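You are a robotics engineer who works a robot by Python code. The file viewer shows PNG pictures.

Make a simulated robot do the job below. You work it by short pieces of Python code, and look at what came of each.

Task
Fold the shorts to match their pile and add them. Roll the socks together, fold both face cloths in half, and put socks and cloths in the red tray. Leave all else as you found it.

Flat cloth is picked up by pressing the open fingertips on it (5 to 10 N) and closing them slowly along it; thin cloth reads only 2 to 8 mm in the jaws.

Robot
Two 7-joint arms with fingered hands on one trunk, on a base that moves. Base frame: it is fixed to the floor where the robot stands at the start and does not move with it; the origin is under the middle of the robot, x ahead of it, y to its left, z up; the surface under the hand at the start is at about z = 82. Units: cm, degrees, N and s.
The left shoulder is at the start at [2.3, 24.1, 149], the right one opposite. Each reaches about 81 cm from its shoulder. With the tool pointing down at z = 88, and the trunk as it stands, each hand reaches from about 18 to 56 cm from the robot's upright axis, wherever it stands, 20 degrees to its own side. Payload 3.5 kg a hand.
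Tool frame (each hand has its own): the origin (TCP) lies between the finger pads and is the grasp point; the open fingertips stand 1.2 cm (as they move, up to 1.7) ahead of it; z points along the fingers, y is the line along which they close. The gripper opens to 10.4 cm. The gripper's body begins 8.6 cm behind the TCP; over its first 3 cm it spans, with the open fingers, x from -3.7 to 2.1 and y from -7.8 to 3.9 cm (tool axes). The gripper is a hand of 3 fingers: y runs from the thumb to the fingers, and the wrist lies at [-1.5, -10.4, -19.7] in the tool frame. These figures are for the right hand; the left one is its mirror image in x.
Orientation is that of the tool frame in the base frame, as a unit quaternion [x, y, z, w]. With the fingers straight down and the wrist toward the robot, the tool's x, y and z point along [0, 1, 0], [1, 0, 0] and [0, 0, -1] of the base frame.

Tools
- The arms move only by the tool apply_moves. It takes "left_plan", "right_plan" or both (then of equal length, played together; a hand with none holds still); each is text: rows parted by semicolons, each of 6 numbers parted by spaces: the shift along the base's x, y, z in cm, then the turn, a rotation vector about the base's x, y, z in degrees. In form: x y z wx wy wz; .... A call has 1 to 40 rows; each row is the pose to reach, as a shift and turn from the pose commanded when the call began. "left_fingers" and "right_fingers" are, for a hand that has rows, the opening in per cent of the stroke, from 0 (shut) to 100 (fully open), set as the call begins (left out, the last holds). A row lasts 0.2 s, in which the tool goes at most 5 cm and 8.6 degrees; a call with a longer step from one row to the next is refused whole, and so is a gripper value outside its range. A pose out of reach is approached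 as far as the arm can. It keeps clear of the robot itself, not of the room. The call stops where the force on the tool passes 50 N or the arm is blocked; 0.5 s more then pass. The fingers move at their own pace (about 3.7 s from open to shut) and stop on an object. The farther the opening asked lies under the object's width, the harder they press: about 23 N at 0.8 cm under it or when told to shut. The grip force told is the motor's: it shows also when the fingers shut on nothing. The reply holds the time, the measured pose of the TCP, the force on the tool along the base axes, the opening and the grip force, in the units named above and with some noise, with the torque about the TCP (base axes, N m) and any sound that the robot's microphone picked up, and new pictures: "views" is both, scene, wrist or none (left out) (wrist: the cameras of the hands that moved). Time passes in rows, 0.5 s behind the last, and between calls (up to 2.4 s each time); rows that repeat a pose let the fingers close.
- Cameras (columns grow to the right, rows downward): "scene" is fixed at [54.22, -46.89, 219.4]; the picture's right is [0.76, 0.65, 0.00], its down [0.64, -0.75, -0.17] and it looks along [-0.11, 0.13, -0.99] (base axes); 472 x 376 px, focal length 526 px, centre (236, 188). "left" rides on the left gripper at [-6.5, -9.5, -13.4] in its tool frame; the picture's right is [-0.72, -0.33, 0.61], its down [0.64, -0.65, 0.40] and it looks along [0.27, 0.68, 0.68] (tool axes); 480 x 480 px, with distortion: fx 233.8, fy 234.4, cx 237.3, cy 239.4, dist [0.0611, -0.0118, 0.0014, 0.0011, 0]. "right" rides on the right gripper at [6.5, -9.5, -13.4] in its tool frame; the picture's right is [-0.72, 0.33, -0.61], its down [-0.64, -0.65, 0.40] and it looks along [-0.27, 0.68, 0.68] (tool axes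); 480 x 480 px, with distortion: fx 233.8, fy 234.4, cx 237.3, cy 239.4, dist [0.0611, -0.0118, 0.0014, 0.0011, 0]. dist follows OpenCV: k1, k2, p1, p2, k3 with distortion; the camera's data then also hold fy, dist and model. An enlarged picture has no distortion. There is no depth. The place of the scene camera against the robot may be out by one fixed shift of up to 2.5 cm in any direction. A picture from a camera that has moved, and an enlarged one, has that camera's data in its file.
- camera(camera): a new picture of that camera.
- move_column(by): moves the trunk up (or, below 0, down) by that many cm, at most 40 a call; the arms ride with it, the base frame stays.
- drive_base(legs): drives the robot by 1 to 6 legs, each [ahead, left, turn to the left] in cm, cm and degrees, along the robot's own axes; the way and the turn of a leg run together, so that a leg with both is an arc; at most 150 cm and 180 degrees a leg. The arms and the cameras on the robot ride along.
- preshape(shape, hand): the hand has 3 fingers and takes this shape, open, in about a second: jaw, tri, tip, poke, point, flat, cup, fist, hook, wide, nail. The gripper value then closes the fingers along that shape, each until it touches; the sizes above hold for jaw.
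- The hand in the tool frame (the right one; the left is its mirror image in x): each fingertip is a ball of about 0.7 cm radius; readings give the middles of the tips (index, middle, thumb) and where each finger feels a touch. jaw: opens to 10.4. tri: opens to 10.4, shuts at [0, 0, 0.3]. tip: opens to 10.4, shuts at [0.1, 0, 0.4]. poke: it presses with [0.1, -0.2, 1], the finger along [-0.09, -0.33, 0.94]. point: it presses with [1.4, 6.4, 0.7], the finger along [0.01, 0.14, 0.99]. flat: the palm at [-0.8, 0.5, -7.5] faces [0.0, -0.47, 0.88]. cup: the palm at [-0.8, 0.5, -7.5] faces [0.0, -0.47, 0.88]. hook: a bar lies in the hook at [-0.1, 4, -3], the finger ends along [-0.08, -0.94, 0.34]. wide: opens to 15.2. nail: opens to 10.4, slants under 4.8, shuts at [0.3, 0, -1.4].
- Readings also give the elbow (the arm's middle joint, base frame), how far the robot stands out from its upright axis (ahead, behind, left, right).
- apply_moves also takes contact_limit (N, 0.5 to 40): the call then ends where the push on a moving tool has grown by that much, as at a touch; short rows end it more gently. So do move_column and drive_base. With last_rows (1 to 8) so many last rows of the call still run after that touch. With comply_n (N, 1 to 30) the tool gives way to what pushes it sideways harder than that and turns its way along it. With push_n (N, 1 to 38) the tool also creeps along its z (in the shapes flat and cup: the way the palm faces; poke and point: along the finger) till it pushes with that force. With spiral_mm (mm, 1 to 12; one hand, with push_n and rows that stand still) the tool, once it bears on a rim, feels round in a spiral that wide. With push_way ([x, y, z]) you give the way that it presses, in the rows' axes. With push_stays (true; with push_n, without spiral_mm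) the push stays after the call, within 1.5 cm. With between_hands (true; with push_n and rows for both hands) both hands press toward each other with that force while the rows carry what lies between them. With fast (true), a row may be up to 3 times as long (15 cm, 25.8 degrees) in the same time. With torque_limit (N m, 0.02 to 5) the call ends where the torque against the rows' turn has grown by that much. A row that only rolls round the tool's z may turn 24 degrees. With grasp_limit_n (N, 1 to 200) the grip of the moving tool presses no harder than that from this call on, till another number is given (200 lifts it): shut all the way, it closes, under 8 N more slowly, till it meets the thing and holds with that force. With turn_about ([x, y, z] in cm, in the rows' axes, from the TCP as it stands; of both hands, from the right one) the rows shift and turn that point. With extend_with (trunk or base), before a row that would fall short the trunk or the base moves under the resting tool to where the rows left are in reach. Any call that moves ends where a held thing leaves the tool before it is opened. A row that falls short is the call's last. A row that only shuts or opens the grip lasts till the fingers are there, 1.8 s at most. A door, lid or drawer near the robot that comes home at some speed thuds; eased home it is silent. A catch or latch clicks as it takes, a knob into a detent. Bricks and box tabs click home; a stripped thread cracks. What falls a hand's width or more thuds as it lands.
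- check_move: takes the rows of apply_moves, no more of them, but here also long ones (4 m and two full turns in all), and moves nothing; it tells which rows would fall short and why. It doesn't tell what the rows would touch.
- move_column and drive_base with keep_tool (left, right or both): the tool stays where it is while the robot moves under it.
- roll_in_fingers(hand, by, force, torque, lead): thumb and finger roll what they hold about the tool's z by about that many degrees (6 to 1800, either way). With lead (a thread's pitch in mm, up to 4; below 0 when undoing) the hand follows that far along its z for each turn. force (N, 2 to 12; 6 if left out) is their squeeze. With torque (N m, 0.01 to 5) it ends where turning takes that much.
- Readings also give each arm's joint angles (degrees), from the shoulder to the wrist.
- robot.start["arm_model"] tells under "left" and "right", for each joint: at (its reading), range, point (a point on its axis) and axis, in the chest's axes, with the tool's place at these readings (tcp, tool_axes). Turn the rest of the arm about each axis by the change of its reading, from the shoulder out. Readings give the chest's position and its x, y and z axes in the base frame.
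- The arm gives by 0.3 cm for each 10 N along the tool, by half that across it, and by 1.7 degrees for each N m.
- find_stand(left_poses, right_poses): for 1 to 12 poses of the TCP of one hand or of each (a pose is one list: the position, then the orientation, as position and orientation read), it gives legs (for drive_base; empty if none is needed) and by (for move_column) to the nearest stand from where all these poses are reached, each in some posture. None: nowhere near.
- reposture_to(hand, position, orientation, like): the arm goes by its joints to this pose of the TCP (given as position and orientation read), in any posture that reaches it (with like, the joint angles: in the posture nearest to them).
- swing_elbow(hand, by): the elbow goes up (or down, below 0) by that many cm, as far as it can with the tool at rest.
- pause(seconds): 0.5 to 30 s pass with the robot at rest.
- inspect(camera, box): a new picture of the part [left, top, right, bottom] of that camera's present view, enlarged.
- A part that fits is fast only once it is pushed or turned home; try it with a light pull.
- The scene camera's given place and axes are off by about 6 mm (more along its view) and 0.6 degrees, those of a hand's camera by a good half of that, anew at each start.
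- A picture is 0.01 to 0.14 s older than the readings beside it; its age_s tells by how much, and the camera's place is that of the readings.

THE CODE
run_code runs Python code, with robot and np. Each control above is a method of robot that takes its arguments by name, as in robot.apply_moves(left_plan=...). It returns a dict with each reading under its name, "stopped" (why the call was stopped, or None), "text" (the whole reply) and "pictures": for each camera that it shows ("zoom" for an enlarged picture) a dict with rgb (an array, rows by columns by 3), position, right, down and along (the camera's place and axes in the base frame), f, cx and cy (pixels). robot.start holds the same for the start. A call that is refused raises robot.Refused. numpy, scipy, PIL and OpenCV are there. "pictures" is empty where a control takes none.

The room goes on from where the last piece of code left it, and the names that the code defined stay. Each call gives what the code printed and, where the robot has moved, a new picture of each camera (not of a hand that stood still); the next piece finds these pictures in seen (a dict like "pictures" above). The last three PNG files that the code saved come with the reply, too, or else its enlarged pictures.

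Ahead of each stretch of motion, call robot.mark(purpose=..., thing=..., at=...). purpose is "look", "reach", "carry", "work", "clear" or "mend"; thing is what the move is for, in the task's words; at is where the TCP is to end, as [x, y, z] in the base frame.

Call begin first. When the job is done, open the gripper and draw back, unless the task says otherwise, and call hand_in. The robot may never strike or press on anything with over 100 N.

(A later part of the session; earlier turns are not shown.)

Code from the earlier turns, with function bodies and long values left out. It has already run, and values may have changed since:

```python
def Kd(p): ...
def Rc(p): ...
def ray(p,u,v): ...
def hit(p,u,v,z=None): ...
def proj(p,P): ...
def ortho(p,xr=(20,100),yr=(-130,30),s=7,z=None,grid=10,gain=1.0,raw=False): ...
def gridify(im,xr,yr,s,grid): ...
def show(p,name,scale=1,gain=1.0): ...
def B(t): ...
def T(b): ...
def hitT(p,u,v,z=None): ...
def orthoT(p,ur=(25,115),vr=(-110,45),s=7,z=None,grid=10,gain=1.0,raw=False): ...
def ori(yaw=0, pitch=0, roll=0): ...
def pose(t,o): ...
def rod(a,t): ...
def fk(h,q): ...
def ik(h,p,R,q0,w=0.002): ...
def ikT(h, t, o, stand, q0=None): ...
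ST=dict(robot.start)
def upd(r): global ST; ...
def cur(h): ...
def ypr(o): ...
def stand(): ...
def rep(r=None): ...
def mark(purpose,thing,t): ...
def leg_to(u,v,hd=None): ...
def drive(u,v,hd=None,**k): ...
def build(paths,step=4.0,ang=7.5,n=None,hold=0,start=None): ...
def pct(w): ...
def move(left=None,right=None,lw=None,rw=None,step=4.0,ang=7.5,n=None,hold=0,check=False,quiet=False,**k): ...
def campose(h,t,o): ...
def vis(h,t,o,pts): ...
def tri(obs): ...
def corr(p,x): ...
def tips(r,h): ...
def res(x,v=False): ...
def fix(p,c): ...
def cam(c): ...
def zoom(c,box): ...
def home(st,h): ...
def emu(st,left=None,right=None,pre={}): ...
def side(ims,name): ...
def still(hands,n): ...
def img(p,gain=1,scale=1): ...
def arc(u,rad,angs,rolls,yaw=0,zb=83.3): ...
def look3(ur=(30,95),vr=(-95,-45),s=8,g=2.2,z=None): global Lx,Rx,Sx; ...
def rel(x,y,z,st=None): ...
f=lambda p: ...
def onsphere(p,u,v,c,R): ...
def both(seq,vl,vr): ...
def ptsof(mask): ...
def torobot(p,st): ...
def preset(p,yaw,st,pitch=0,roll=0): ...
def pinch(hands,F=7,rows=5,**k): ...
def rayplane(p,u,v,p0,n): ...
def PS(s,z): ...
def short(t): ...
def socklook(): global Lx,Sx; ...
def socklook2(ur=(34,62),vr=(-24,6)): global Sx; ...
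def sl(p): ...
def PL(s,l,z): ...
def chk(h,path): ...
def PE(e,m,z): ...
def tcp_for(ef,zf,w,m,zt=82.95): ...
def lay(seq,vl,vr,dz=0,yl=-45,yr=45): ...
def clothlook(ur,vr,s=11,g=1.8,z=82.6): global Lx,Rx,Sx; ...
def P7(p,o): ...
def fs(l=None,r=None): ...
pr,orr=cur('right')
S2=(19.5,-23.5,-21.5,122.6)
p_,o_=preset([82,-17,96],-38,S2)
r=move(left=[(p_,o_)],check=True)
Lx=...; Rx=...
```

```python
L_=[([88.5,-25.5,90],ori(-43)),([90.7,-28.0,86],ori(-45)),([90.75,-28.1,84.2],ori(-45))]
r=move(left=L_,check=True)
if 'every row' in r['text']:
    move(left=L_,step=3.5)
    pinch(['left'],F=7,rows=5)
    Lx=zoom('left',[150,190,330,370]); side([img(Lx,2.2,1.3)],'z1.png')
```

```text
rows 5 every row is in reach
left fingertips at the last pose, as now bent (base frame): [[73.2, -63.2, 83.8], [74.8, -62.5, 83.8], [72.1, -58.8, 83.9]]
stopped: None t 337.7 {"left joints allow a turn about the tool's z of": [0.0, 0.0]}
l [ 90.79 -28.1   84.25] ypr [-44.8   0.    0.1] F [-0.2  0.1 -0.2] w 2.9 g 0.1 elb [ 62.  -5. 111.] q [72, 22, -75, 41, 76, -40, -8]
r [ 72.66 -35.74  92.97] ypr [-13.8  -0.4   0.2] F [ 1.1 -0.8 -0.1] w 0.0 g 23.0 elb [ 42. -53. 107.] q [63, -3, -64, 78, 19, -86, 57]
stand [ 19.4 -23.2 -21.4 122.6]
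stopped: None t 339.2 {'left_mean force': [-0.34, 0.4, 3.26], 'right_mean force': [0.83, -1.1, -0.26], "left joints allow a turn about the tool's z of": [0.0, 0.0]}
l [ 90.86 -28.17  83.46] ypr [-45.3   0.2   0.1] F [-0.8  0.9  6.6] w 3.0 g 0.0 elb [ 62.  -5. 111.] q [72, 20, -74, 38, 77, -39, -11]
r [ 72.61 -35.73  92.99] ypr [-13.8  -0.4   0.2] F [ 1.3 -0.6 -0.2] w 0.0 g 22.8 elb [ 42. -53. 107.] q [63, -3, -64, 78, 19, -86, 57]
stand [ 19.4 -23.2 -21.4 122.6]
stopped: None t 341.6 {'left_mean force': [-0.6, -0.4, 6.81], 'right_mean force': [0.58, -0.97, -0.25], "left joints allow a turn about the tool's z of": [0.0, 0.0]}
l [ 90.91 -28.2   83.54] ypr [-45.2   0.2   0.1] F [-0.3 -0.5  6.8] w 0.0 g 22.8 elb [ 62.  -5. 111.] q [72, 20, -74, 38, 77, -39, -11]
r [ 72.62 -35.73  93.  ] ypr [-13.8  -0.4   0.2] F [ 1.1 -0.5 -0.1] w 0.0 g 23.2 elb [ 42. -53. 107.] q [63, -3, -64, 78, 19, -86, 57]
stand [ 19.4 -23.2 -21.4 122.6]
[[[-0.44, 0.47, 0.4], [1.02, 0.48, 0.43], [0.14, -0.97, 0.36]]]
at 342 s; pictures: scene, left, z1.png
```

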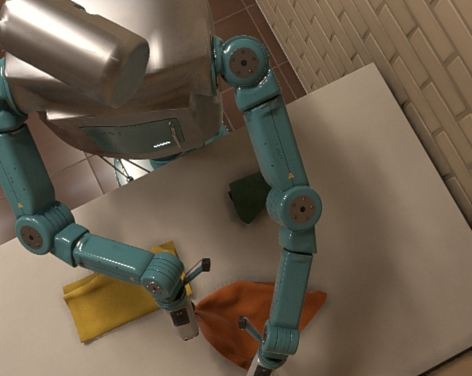

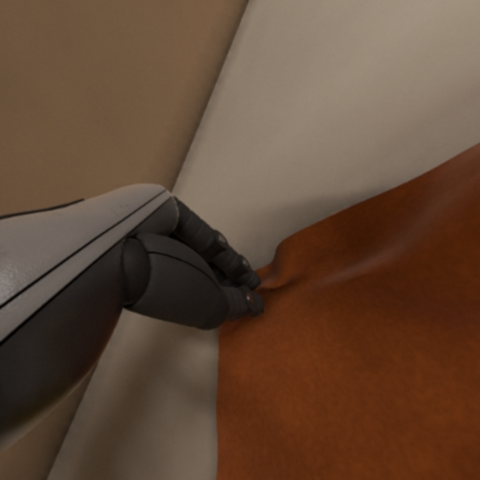

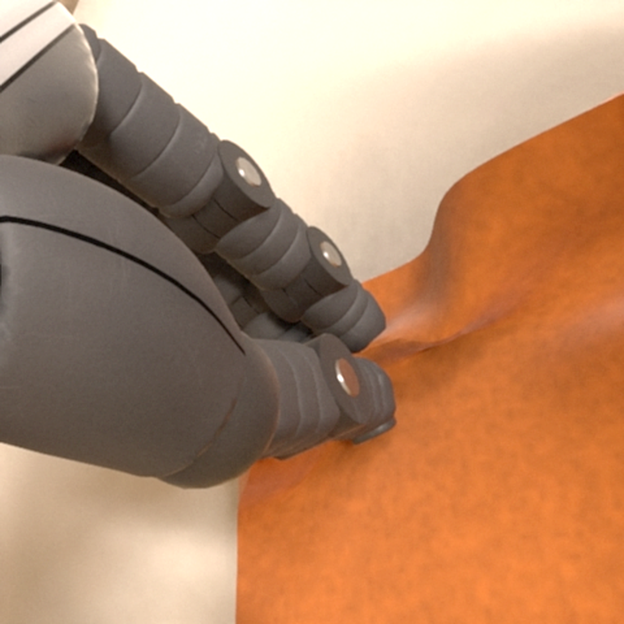

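```python
hd=stand()[2]
pl,pr=rel(60,13,113.5),rel(60,-9.5,113.5); print(pl,pr)
mark('work','orange face cloth',(pl+pr)/2)
L_=[([89.5,-27.3,92],ori(-38)),([85,-27,106],ori(-20)),(pl,ori(hd+15))]
R_=[([71.8,-38,98.5],ori(-13)),([71,-44.3,108],ori(-12)),(pr,ori(hd+10))]
r=move(left=L_,right=R_,check=True)
if 'every row' in r['text']:
    move(left=L_,right=R_,step=3.2)
    Rx=cam('right');Lx=cam('left')
    side([img(Lx,2,1.3),img(Rx,2,1.3)],'z1.png')
```

```text
[ 79.96145811 -32.94337268 113.5       ] [ 71.75173046 -53.89212853 113.5       ]
rows 9 every row is in reach
left fingertips at the last pose, as now bent (base frame): [[61.2, -61.8, 112.6], [61.9, -60.4, 112.6], [60.2, -60.5, 112.7]]
right fingertips at the last pose, as now bent (base frame): [[46.1, -77.1, 113.1], [45.4, -78.6, 113.2], [44.5, -76.9, 113.2]]
stopped: None t 345.0 {"left joints allow a turn about the tool's z of": [110.0, -70.0], "right joints allow a turn about the tool's z of": [90.0, -80.0]}
l [ 79.81 -32.91 113.  ] ypr [-6.2 -0.2 -0.1] F [-0.1 -0.1 -0.1] w 0.0 g 22.6 elb [ 64.  -4. 125.] q [99, 24, -75, 87, 56, -96, 70]
r [ 71.78 -53.98 113.5 ] ypr [-11.4   0.1  -0.1] F [ 0.1 -0.4 -1.1] w 0.0 g 23.3 elb [ 41. -66. 119.] q [87, 20, -54, 86, 49, -95, 40]
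stand [ 19.4 -23.2 -21.4 122.6]
at 347 s; pictures: scene, right, left, z1.png
```

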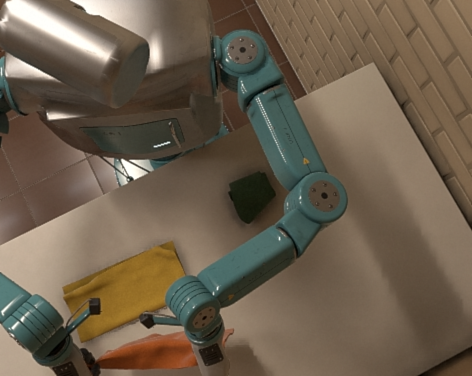

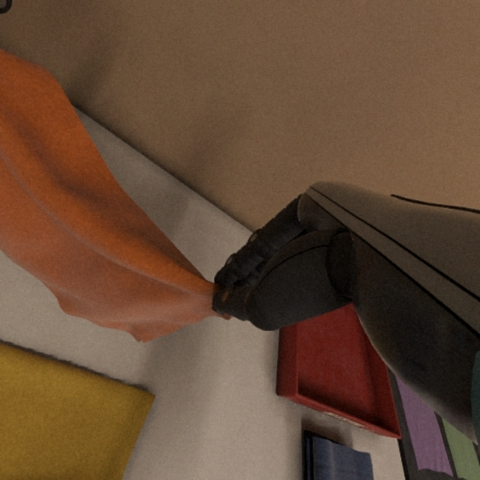

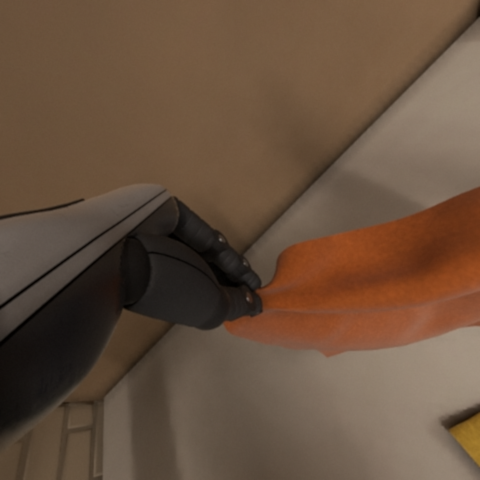

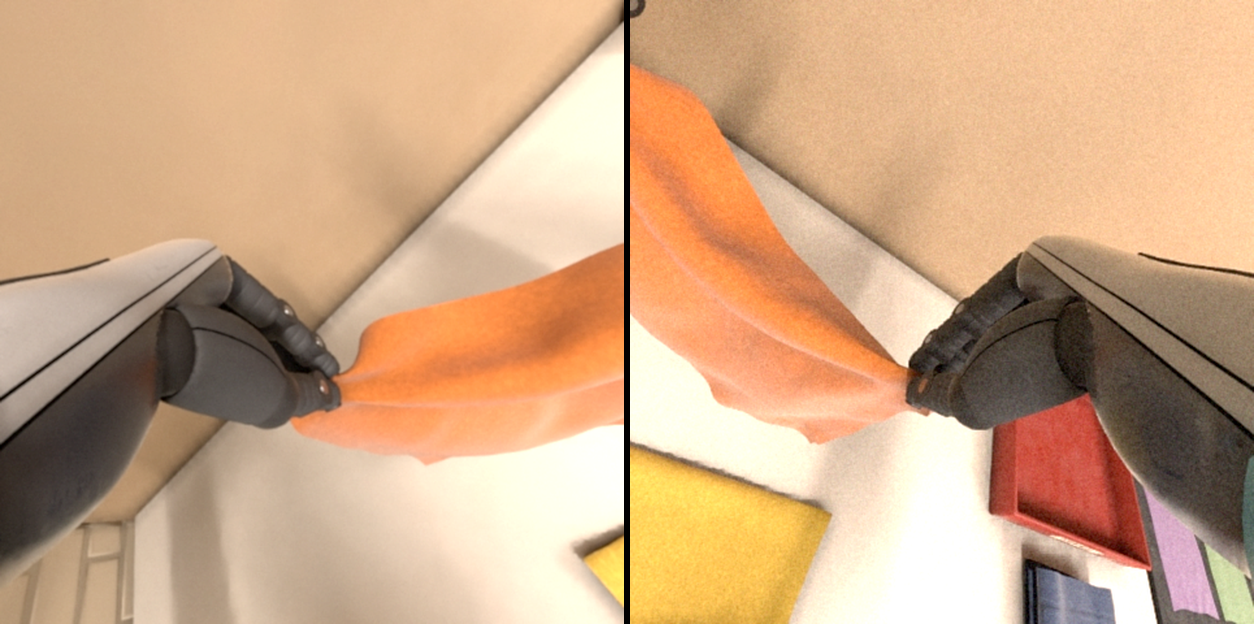

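```python
mark('work','orange face cloth',[78.5,-15.5,113.5])
drive(18.5,-17.5,0)
Rx=cam('right');Lx=cam('left');Sx=zoom('scene',[190,230,370,376])
side([img(Lx,2,1.3),img(Rx,2,1.3),img(Sx,1.8,1.5)],'z1.png')
```

```text
leg [-1.9, 5.43, 21.4]
stopped: None t 349.8 {}
l [ 78.3   -4.58 113.  ] ypr [15.2 -0.2 -0.2] F [-0.1 -0.1 -0.1] w 0.0 g 22.8 elb [ 53.  16. 125.] q [99, 24, -75, 87, 56, -96, 70]
r [ 78.54 -27.13 113.46] ypr [10.2  0.1 -0.1] F [ 0.6  0.  -1.8] w 0.0 g 23.4 elb [ 54. -50. 119.] q [87, 20, -54, 86, 49, -95, 40]
stand [ 18.6 -17.7   0.4 122.6]
at 353 s; pictures: scene, right, left, z1.png
```

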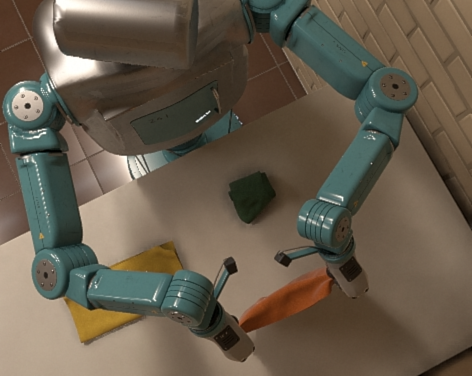

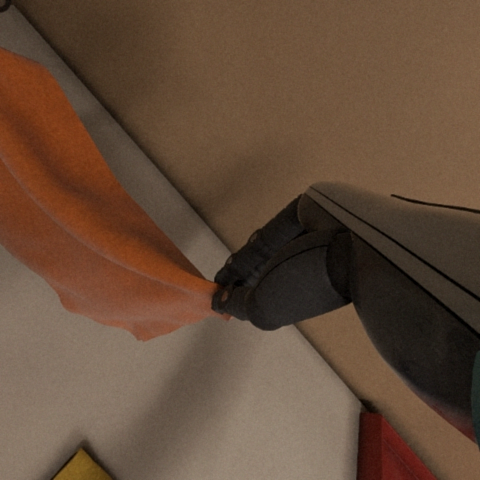

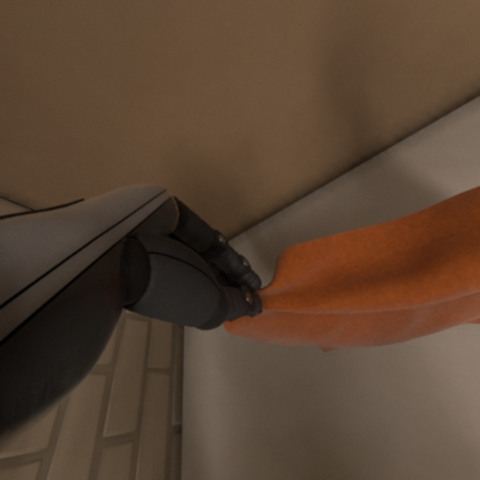

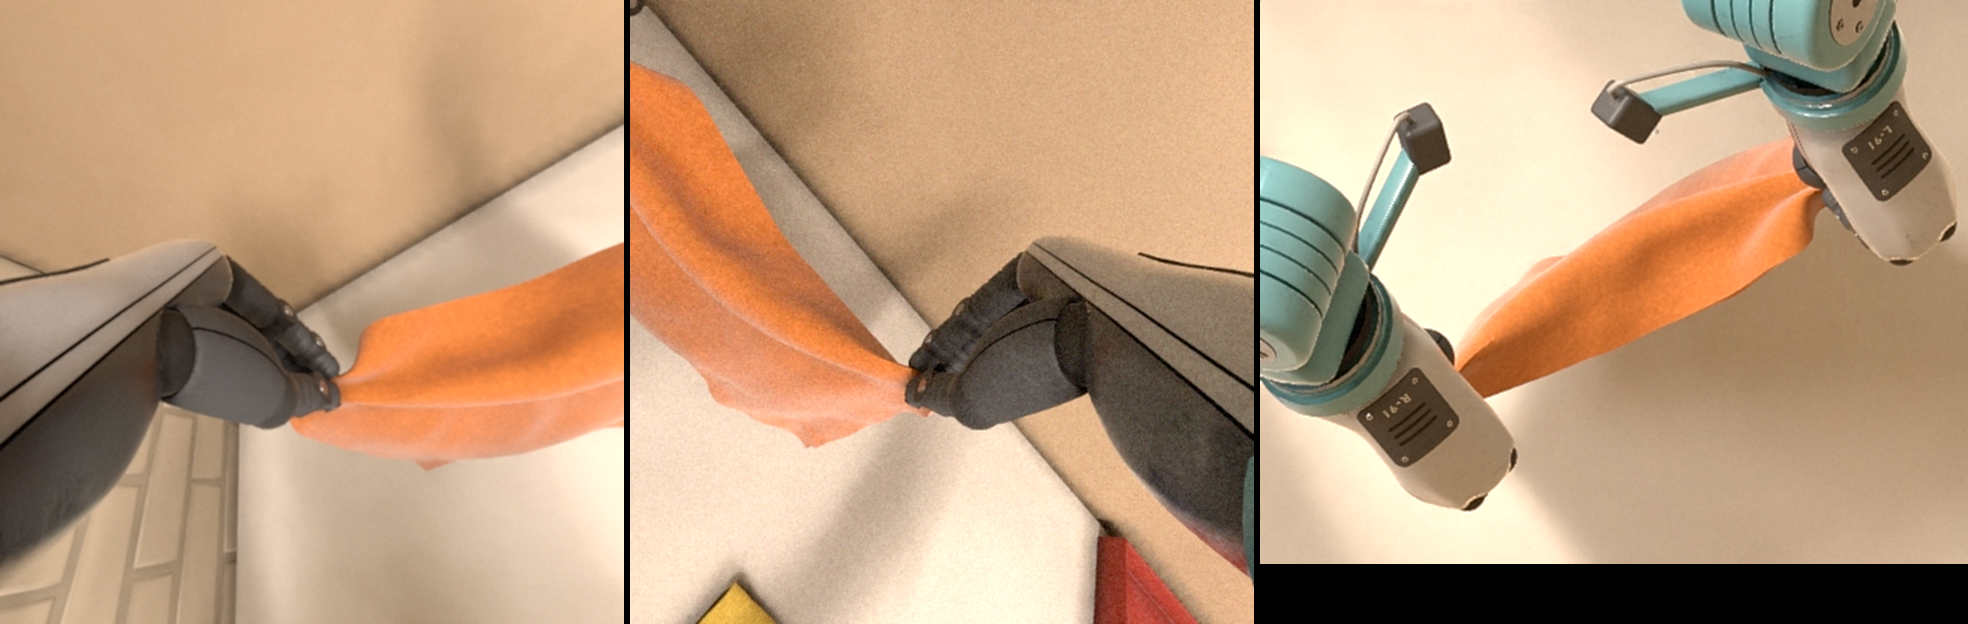

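```python
for nm,p,uv in(('R',Rx,(143,340)),('Rmid',Rx,(63,303)),('L',Lx,(328,354))):
    print(nm,[hitT(p,*uv,z).round(1) for z in (83,85,87,89)])
a=zoom('right',[20,220,220,420]); b=zoom('left',[220,220,420,420]); side([img(b,2,1.3),img(a,2,1.3)],'z2.png')
```

```text
R [array([ 80.9, -30.7,  83. ]), array([ 80.3, -30.3,  85. ]), array([ 79.8, -29.9,  87. ]), array([ 79.2, -29.6,  89. ])]
Rmid [array([ 77.2, -18. ,  83. ]), array([ 76.8, -18.2,  85. ]), array([ 76.4, -18.4,  87. ]), array([ 75.9, -18.6,  89. ])]
L [array([77.2,  0.9, 83. ]), array([76.9,  0.3, 85. ]), array([76.6, -0.4, 87. ]), array([76.4, -1. , 89. ])]
at 354 s; pictures: z2.png
```

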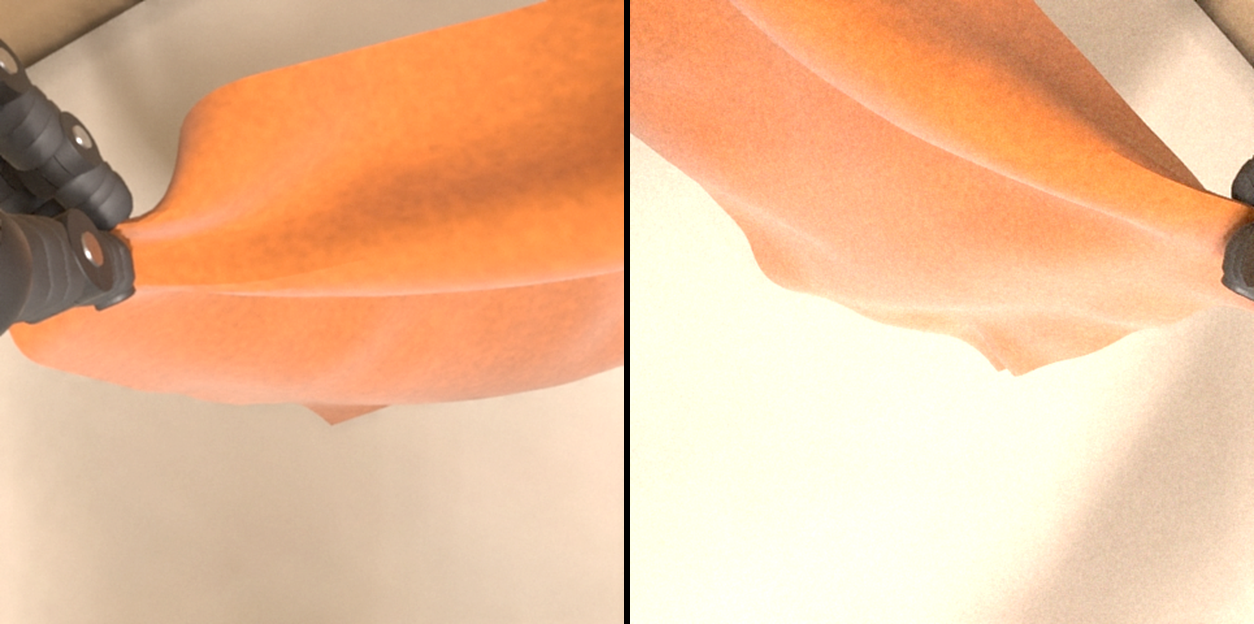

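```python
seq=[(82.5,112),(80.5,109.6),(76,106.5),(70,102.3),(64,98),(59.5,95)]
L_=[([u,-3.9,z],ori(15)) for u,z in seq]; R_=[([u,-27.7,z],ori(10)) for u,z in seq]
r=move(left=L_,right=R_,check=True)
if 'every row' in r['text']:
    mark('work','orange face cloth',[59.5,-15.8,95])
    move(left=L_,right=R_,step=2.6)
    clothlook((50,95),(-40,10),s=11)
```

```text
rows 9 every row is in reach
left fingertips at the last pose, as now bent (base frame): [[53.7, -27.1, 94.6], [54.1, -25.6, 94.5], [52.5, -26.2, 94.6]]
right fingertips at the last pose, as now bent (base frame): [[44.7, -48.0, 94.6], [44.5, -49.5, 94.7], [43.2, -48.2, 94.7]]
stopped: None t 357.2 {"left joints allow a turn about the tool's z of": [270.0, -60.0], "right joints allow a turn about the tool's z of": [20.0, -240.0]}
l [59.53 -3.9  95.  ] ypr [15.3 -0.2 -0.2] F [-0.1 -0.5  0.5] w 0.0 g 22.6 elb [ 49.  23. 114.] q [76, 38, -87, 134, 36, -105, 104]
r [ 59.52 -27.74  95.01] ypr [10.2 -0.   0. ] F [ 0.6 -0.2 -0.4] w 0.0 g 23.2 elb [ 45. -57. 106.] q [55, 36, -65, 134, 28, -98, 67]
stand [ 18.6 -17.7   0.4 122.6]
at 357 s; pictures: scene, right, left, o1.png, a.png
```

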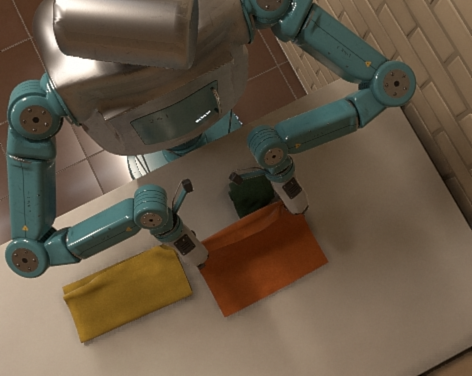

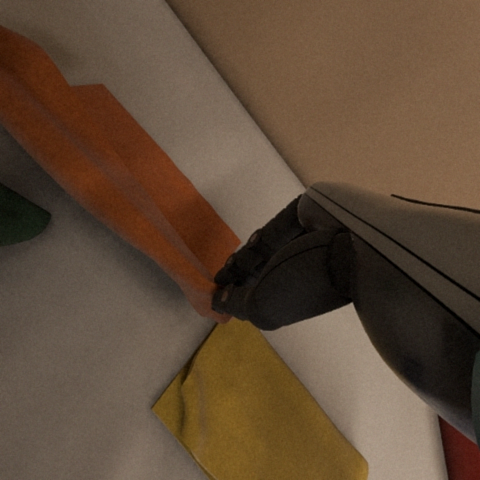

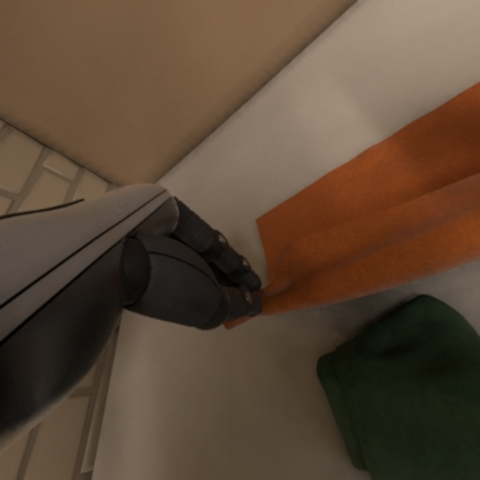

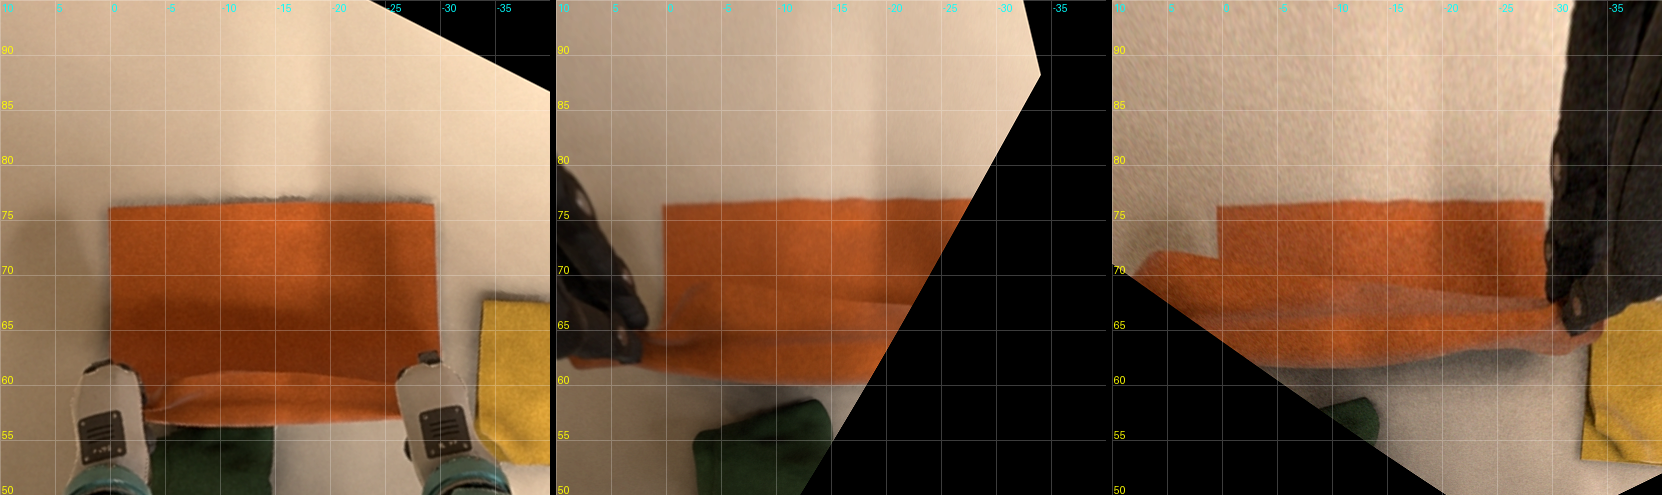

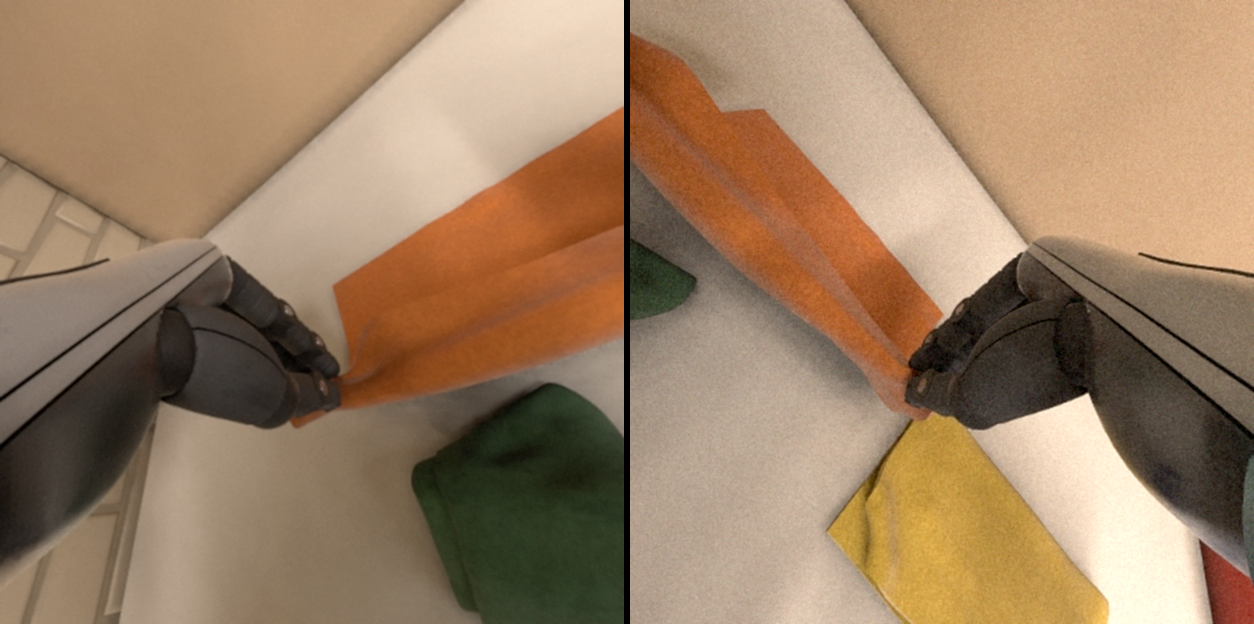

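```python
seq=[(62.5,95.2,-3.6,-27.5),(67,92.3,-3.2,-27.2),(71,88.6,-2.9,-26.9),(73.2,86,-2.8,-26.8)]
L_=[([u,vl,z],ori(15)) for u,z,vl,vr in seq]; R_=[([u+.2,vr,z],ori(10)) for u,z,vl,vr in seq]
r=move(left=L_,right=R_,check=True)
if 'every row' in r['text']:
    mark('work','orange face cloth',[73.5,-14.8,85])
    move(left=L_,right=R_,step=2.5)
    clothlook((52,88),(-35,6),s=13)
```

```text
rows 5 every row is in reach
left fingertips at the last pose, as now bent (base frame): [[66.8, -31.3, 85.6], [67.2, -29.9, 85.5], [65.6, -30.5, 85.6]]
right fingertips at the last pose, as now bent (base frame): [[57.9, -52.5, 85.6], [57.7, -54.0, 85.7], [56.3, -52.7, 85.7]]
stopped: None t 359.2 {"left joints allow a turn about the tool's z of": [60.0, -100.0], "right joints allow a turn about the tool's z of": [110.0, -110.0]}
l [73.19 -2.78 86.01] ypr [14.8  0.2  0.2] F [ 0.2 -0.7 -0.3] w 0.0 g 22.8 elb [ 49.  20. 111.] q [73, 32, -90, 97, 31, -77, 89]
r [ 73.37 -26.73  85.96] ypr [ 9.7  0.  -0.2] F [ 0.4 -0.  -0.5] w 0.0 g 23.1 elb [ 47. -53. 105.] q [56, 27, -67, 95, 26, -71, 54]
stand [ 18.6 -17.7   0.4 122.6]
at 359 s; pictures: scene, right, left, o1.png, a.png
```

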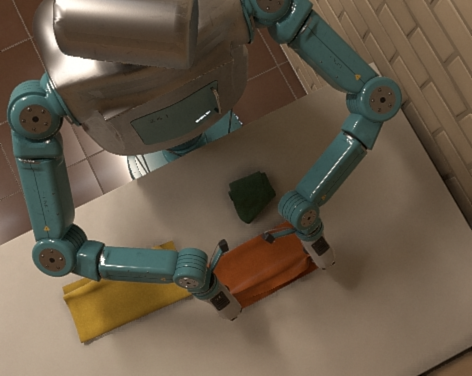

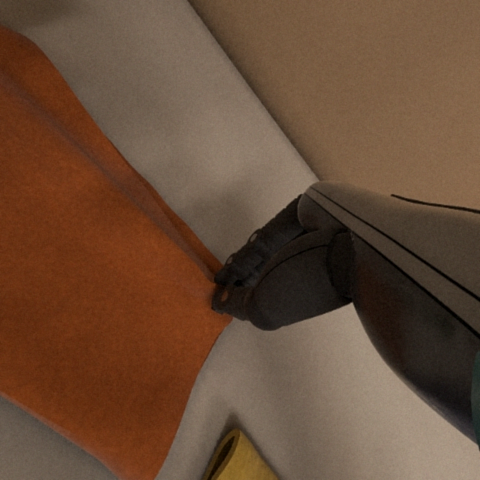

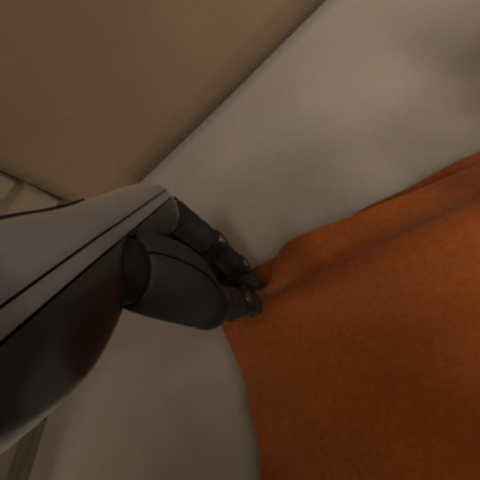

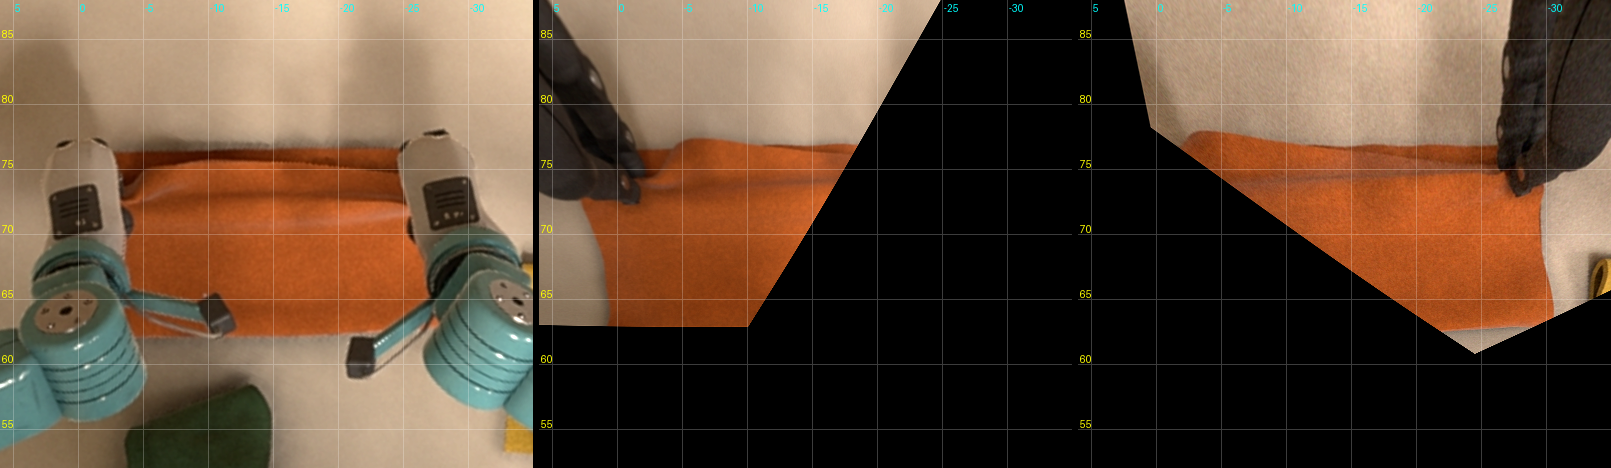

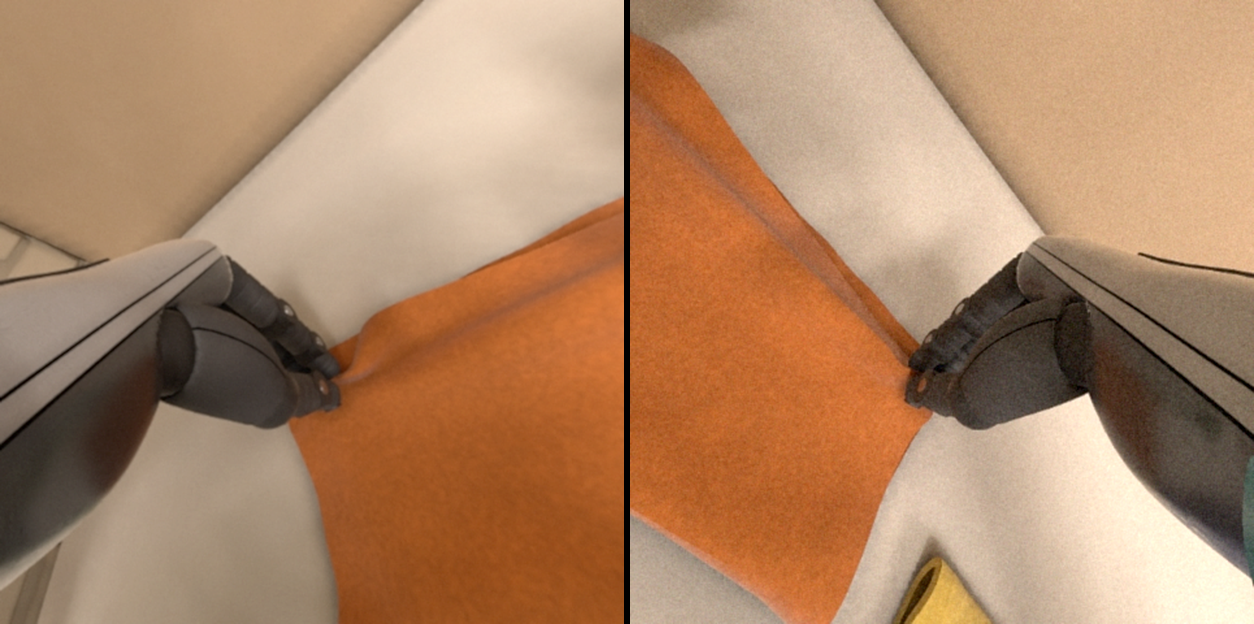

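```python
mark('work','orange face cloth',[73.6,-14.8,84.8])
move(left=[([73.5,-2.7,84.8],ori(15))],right=[([73.8,-26.8,84.8],ori(10))],quiet=True)
mark('clear','orange face cloth',[73,-14.8,92])
r=upd(robot.apply_moves(**still(['left','right'],3),left_fingers=pct(3.0),right_fingers=pct(3.0)))
move(left=[([73.7,-2.4,87],ori(15)),([72,-2,93],ori(10))],right=[([74,-27,87],ori(10)),([72,-27.4,93],ori(5))],step=2.5)
clothlook((52,88),(-35,6),s=13)
```

```text
stopped: None t 363.5 {"left joints allow a turn about the tool's z of": [160.0, -130.0], "right joints allow a turn about the tool's z of": [130.0, -140.0]}
l [72.02 -1.98 93.02] ypr [10.4  0.3 -0.2] F [-0.1 -0.1 -0.1] w 3.0 g 0.1 elb [ 49.  23. 115.] q [79, 38, -87, 107, 38, -81, 84]
r [ 71.93 -27.45  92.94] ypr [ 5.1 -0.   0.2] F [ 1.  -0.6 -0.4] w 2.97 g 0.1 elb [ 48. -54. 107.] q [61, 29, -64, 105, 30, -84, 59]
stand [ 18.6 -17.7   0.4 122.6]
at 363 s; pictures: scene, right, left, o1.png, a.png
```

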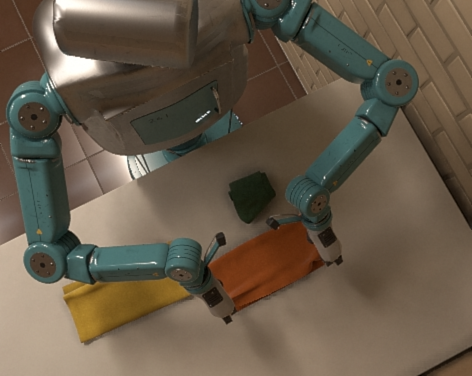

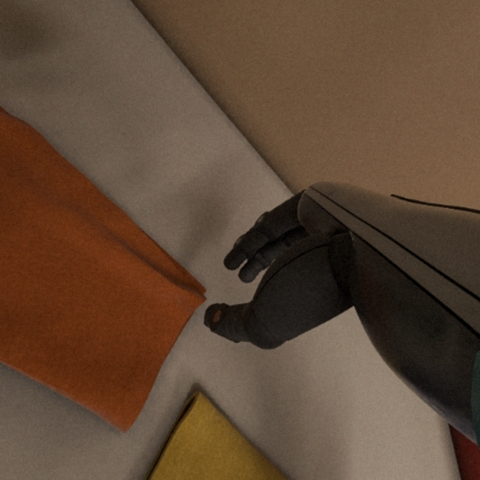

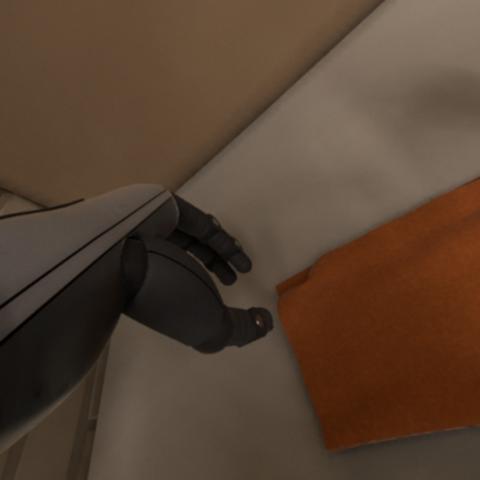

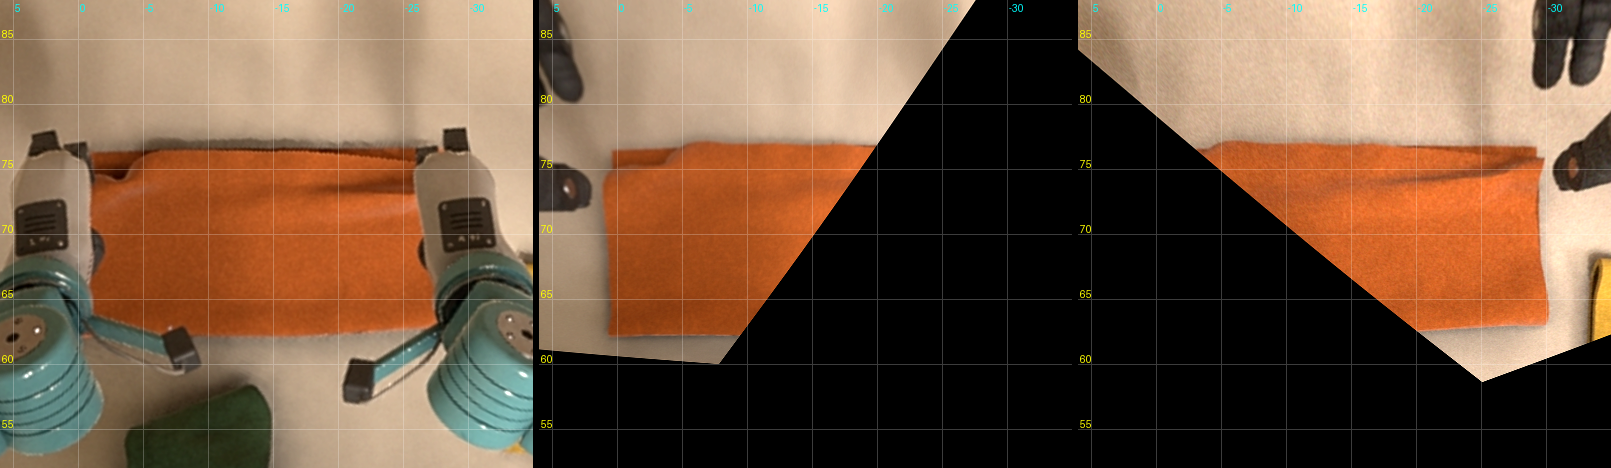

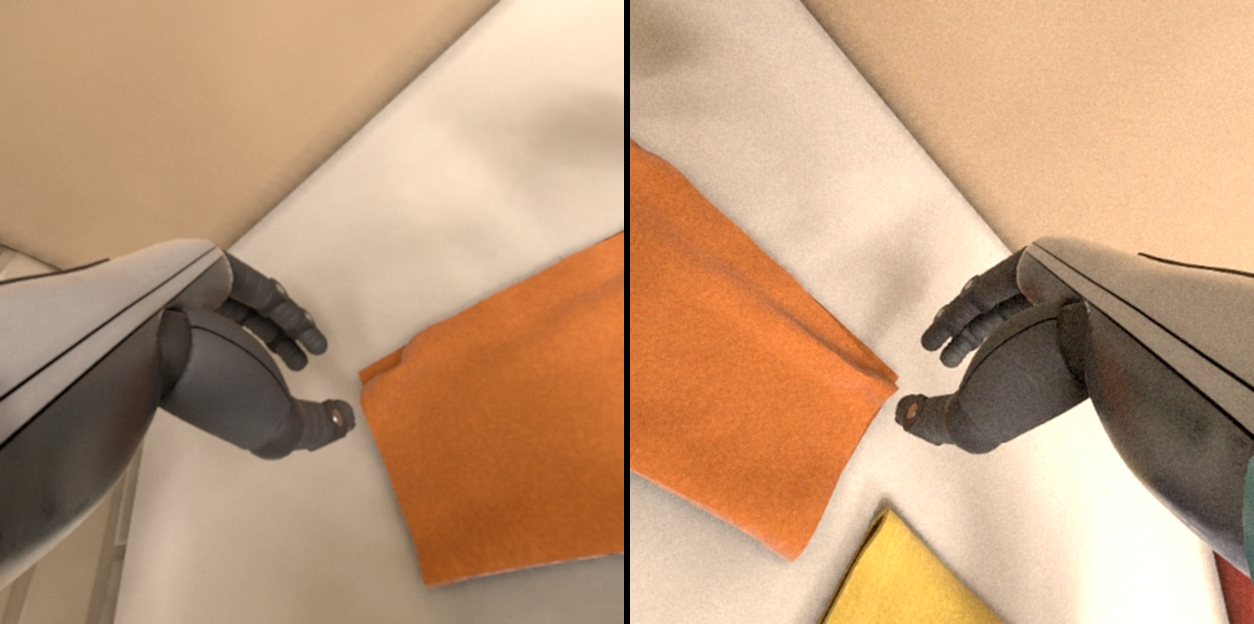

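```python
Ss=zoom('scene',[212,160,292,224+4])
side([img(Ss,2.6,1.6),orthoT(Ss,ur=(42,64),vr=(-20,2),s=30,gain=2.6,grid=2,z=84.5)],'z1.png')
```

```text
at 363 s; pictures: z1.png
```

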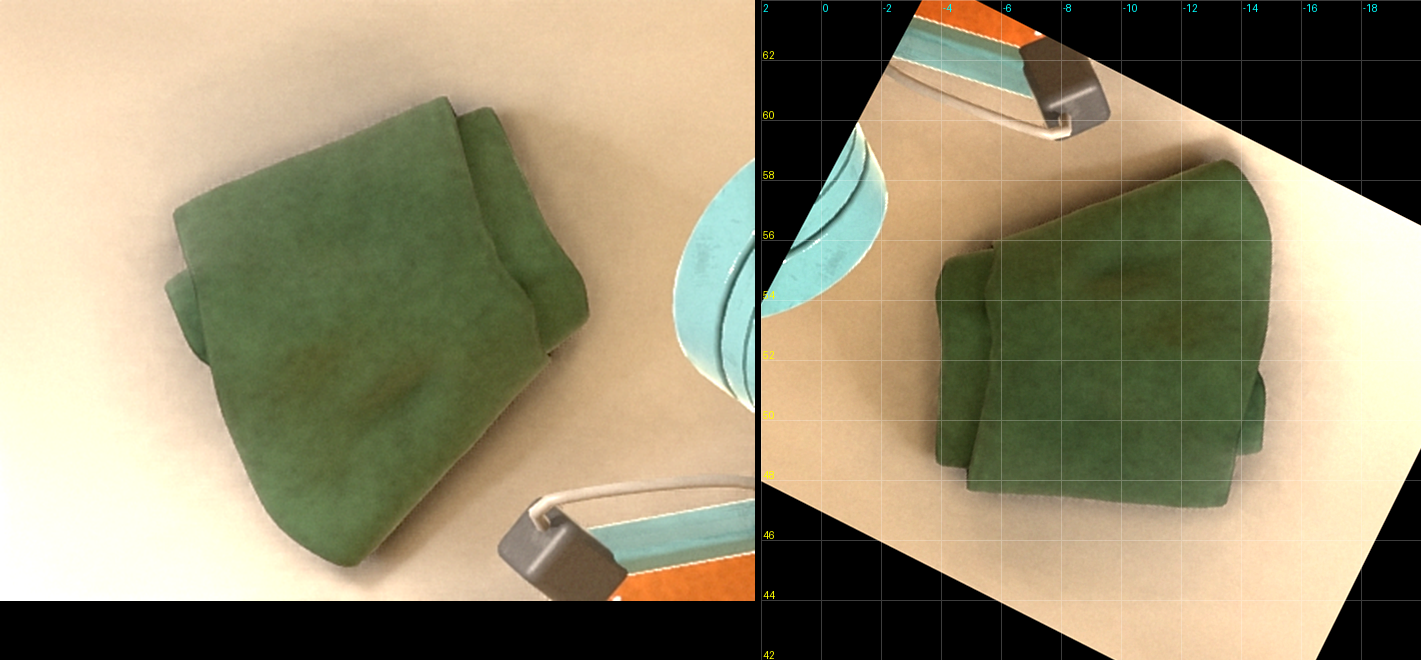

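```python
L_=[([64,-5,94],ori(9)),([55,-8.3,92.5],ori(8)),([52.1,-9,88.5],ori(8))]
R_=[([67,-29,94.5],ori(20)),([62,-31,95],ori(38)),([60,-32,95],ori(48))]
r=move(left=L_,right=R_,check=True)
if 'every row' in r['text']:
    mark('reach','socks',[52.1,-9,83.7])
    move(left=L_,right=R_,lw=10.4,rw=6.0,step=2.6)
    Lx=cam('left');Rx=cam('right')
    side([img(Lx,2.6,1.3),img(Rx,2.6,1.3),orthoT(Lx,ur=(42,64),vr=(-20,2),s=28,gain=2.8,grid=2,z=83.5)],'z1.png')
```

```text
rows 6 every row is in reach
left fingertips at the last pose, as now bent (base frame): [[46.5, -29.6, 88.1], [47.0, -27.9, 88.2], [42.3, -27.8, 88.3]]
right fingertips at the last pose, as now bent (base frame): [[44.8, -51.2, 94.6], [45.5, -52.7, 94.6], [40.9, -53.7, 94.7]]
stopped: None t 365.8 {"left joints allow a turn about the tool's z of": [90.0, -50.0], "right joints allow a turn about the tool's z of": [130.0, -200.0]}
l [52.06 -9.08 88.5 ] ypr [ 7.6 -0.1  0.1] F [ 0.1 -0.3  0.2] w 9.8 g 0.0 elb [ 49.  18. 108.] q [68, 28, -100, 136, 22, -109, 111]
r [ 60.05 -31.94  95.  ] ypr [47.8  0.1  0.3] F [ 0.6  0.  -0.9] w 5.87 g 0.1 elb [ 41. -65. 111.] q [57, 55, -61, 129, 58, -64, 20]
stand [ 18.6 -17.7   0.4 122.6]
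at 366 s; pictures: scene, right, left, z1.png
```

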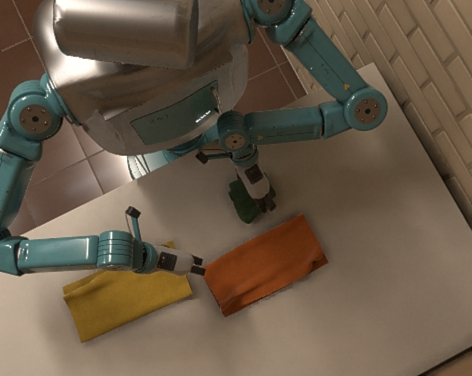

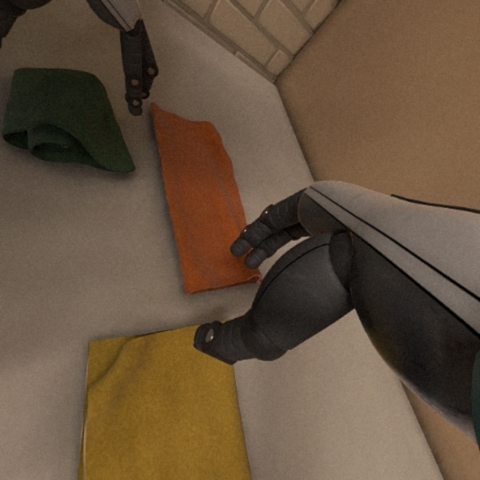

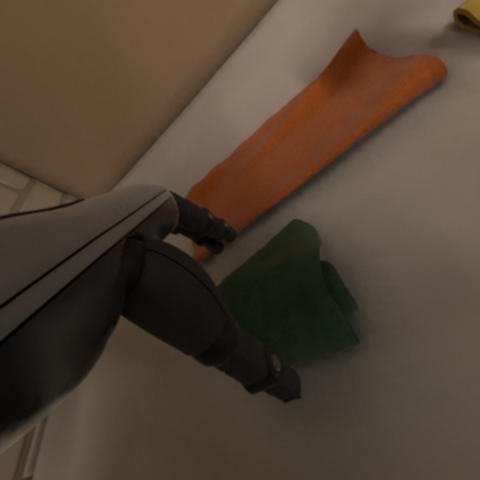

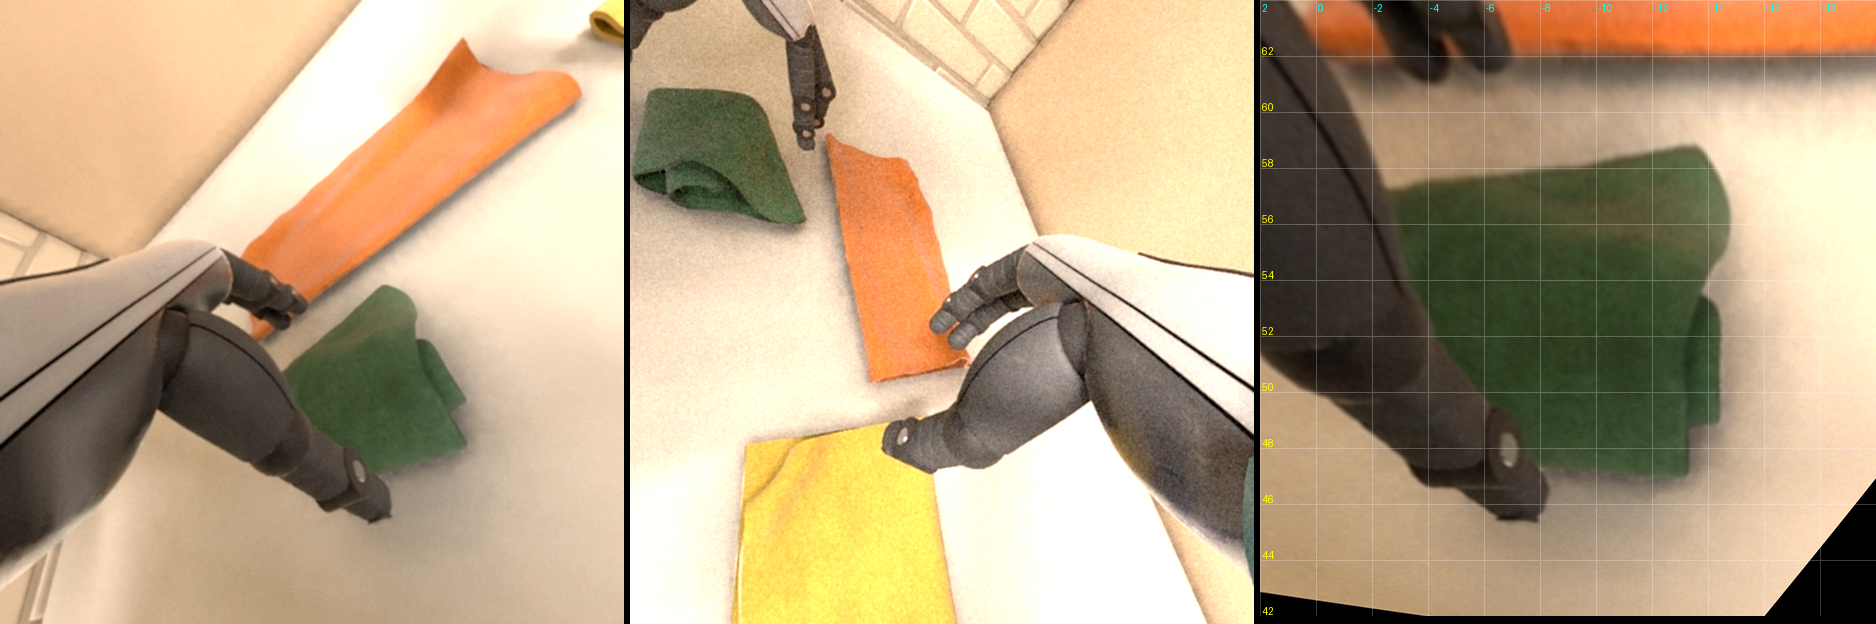

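```python
r=move(left=[([52.15,-9,83.75],ori(8))],step=1.7,contact_limit=6)
r=upd(robot.apply_moves(**still(['left'],4),left_fingers=pct(5.5),grasp_limit_n=12)); rep(r)
print(ST['left_fingertips'],[l for l in r['text'].split('\n') if 'touch' in l or 'feel' in l])
def sockview():
    a=zoom('right',[0,30,170,200]); b=cam('left'); c=zoom('scene',[205,150,305,230])
    side([img(a,3.2,1.4),img(b,2.6,1.3),img(c,2.6,1.3)],'z1.png')
sockview()
```

```text
stopped: None t 368.1 {"left joints allow a turn about the tool's z of": [90.0, -50.0]}
l [52.17 -8.96 83.71] ypr [ 8.2 -0.1  0.1] F [-0.   0.1  0.5] w 9.8 g 0.1 elb [ 48.  18. 107.] q [64, 28, -106, 130, 15, -102, 112]
r [ 60.05 -31.95  95.01] ypr [47.7  0.1  0.3] F [ 0.3 -0.1 -0.8] w 5.87 g 0.0 elb [ 41. -65. 111.] q [57, 55, -61, 129, 58, -64, 21]
stand [ 18.6 -17.7   0.4 122.6]
stopped: None t 370.5 {'left_mean force': [-0.11, 0.02, 0.66], 'right_mean force': [0.36, -0.26, -0.89], "left joints allow a turn about the tool's z of": [90.0, -50.0]}
l [52.18 -8.98 83.75] ypr [ 8.2 -0.1  0.1] F [0.1 0.  1. ] w 3.7 g 1.0 elb [ 48.  18. 107.] q [64, 28, -106, 130, 15, -102, 112]
r [ 60.05 -31.95  95.01] ypr [47.7  0.1  0.3] F [ 0.8 -0.  -0.9] w 5.87 g 0.0 elb [ 41. -65. 111.] q [57, 55, -61, 129, 58, -64, 21]
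stand [ 18.6 -17.7   0.4 122.6]
[[-0.6, 2.6, 0.49], [1.08, 2.7, 0.33], [-0.02, -2.6, 0.24]] []
at 372 s; pictures: scene, left, z1.png
```

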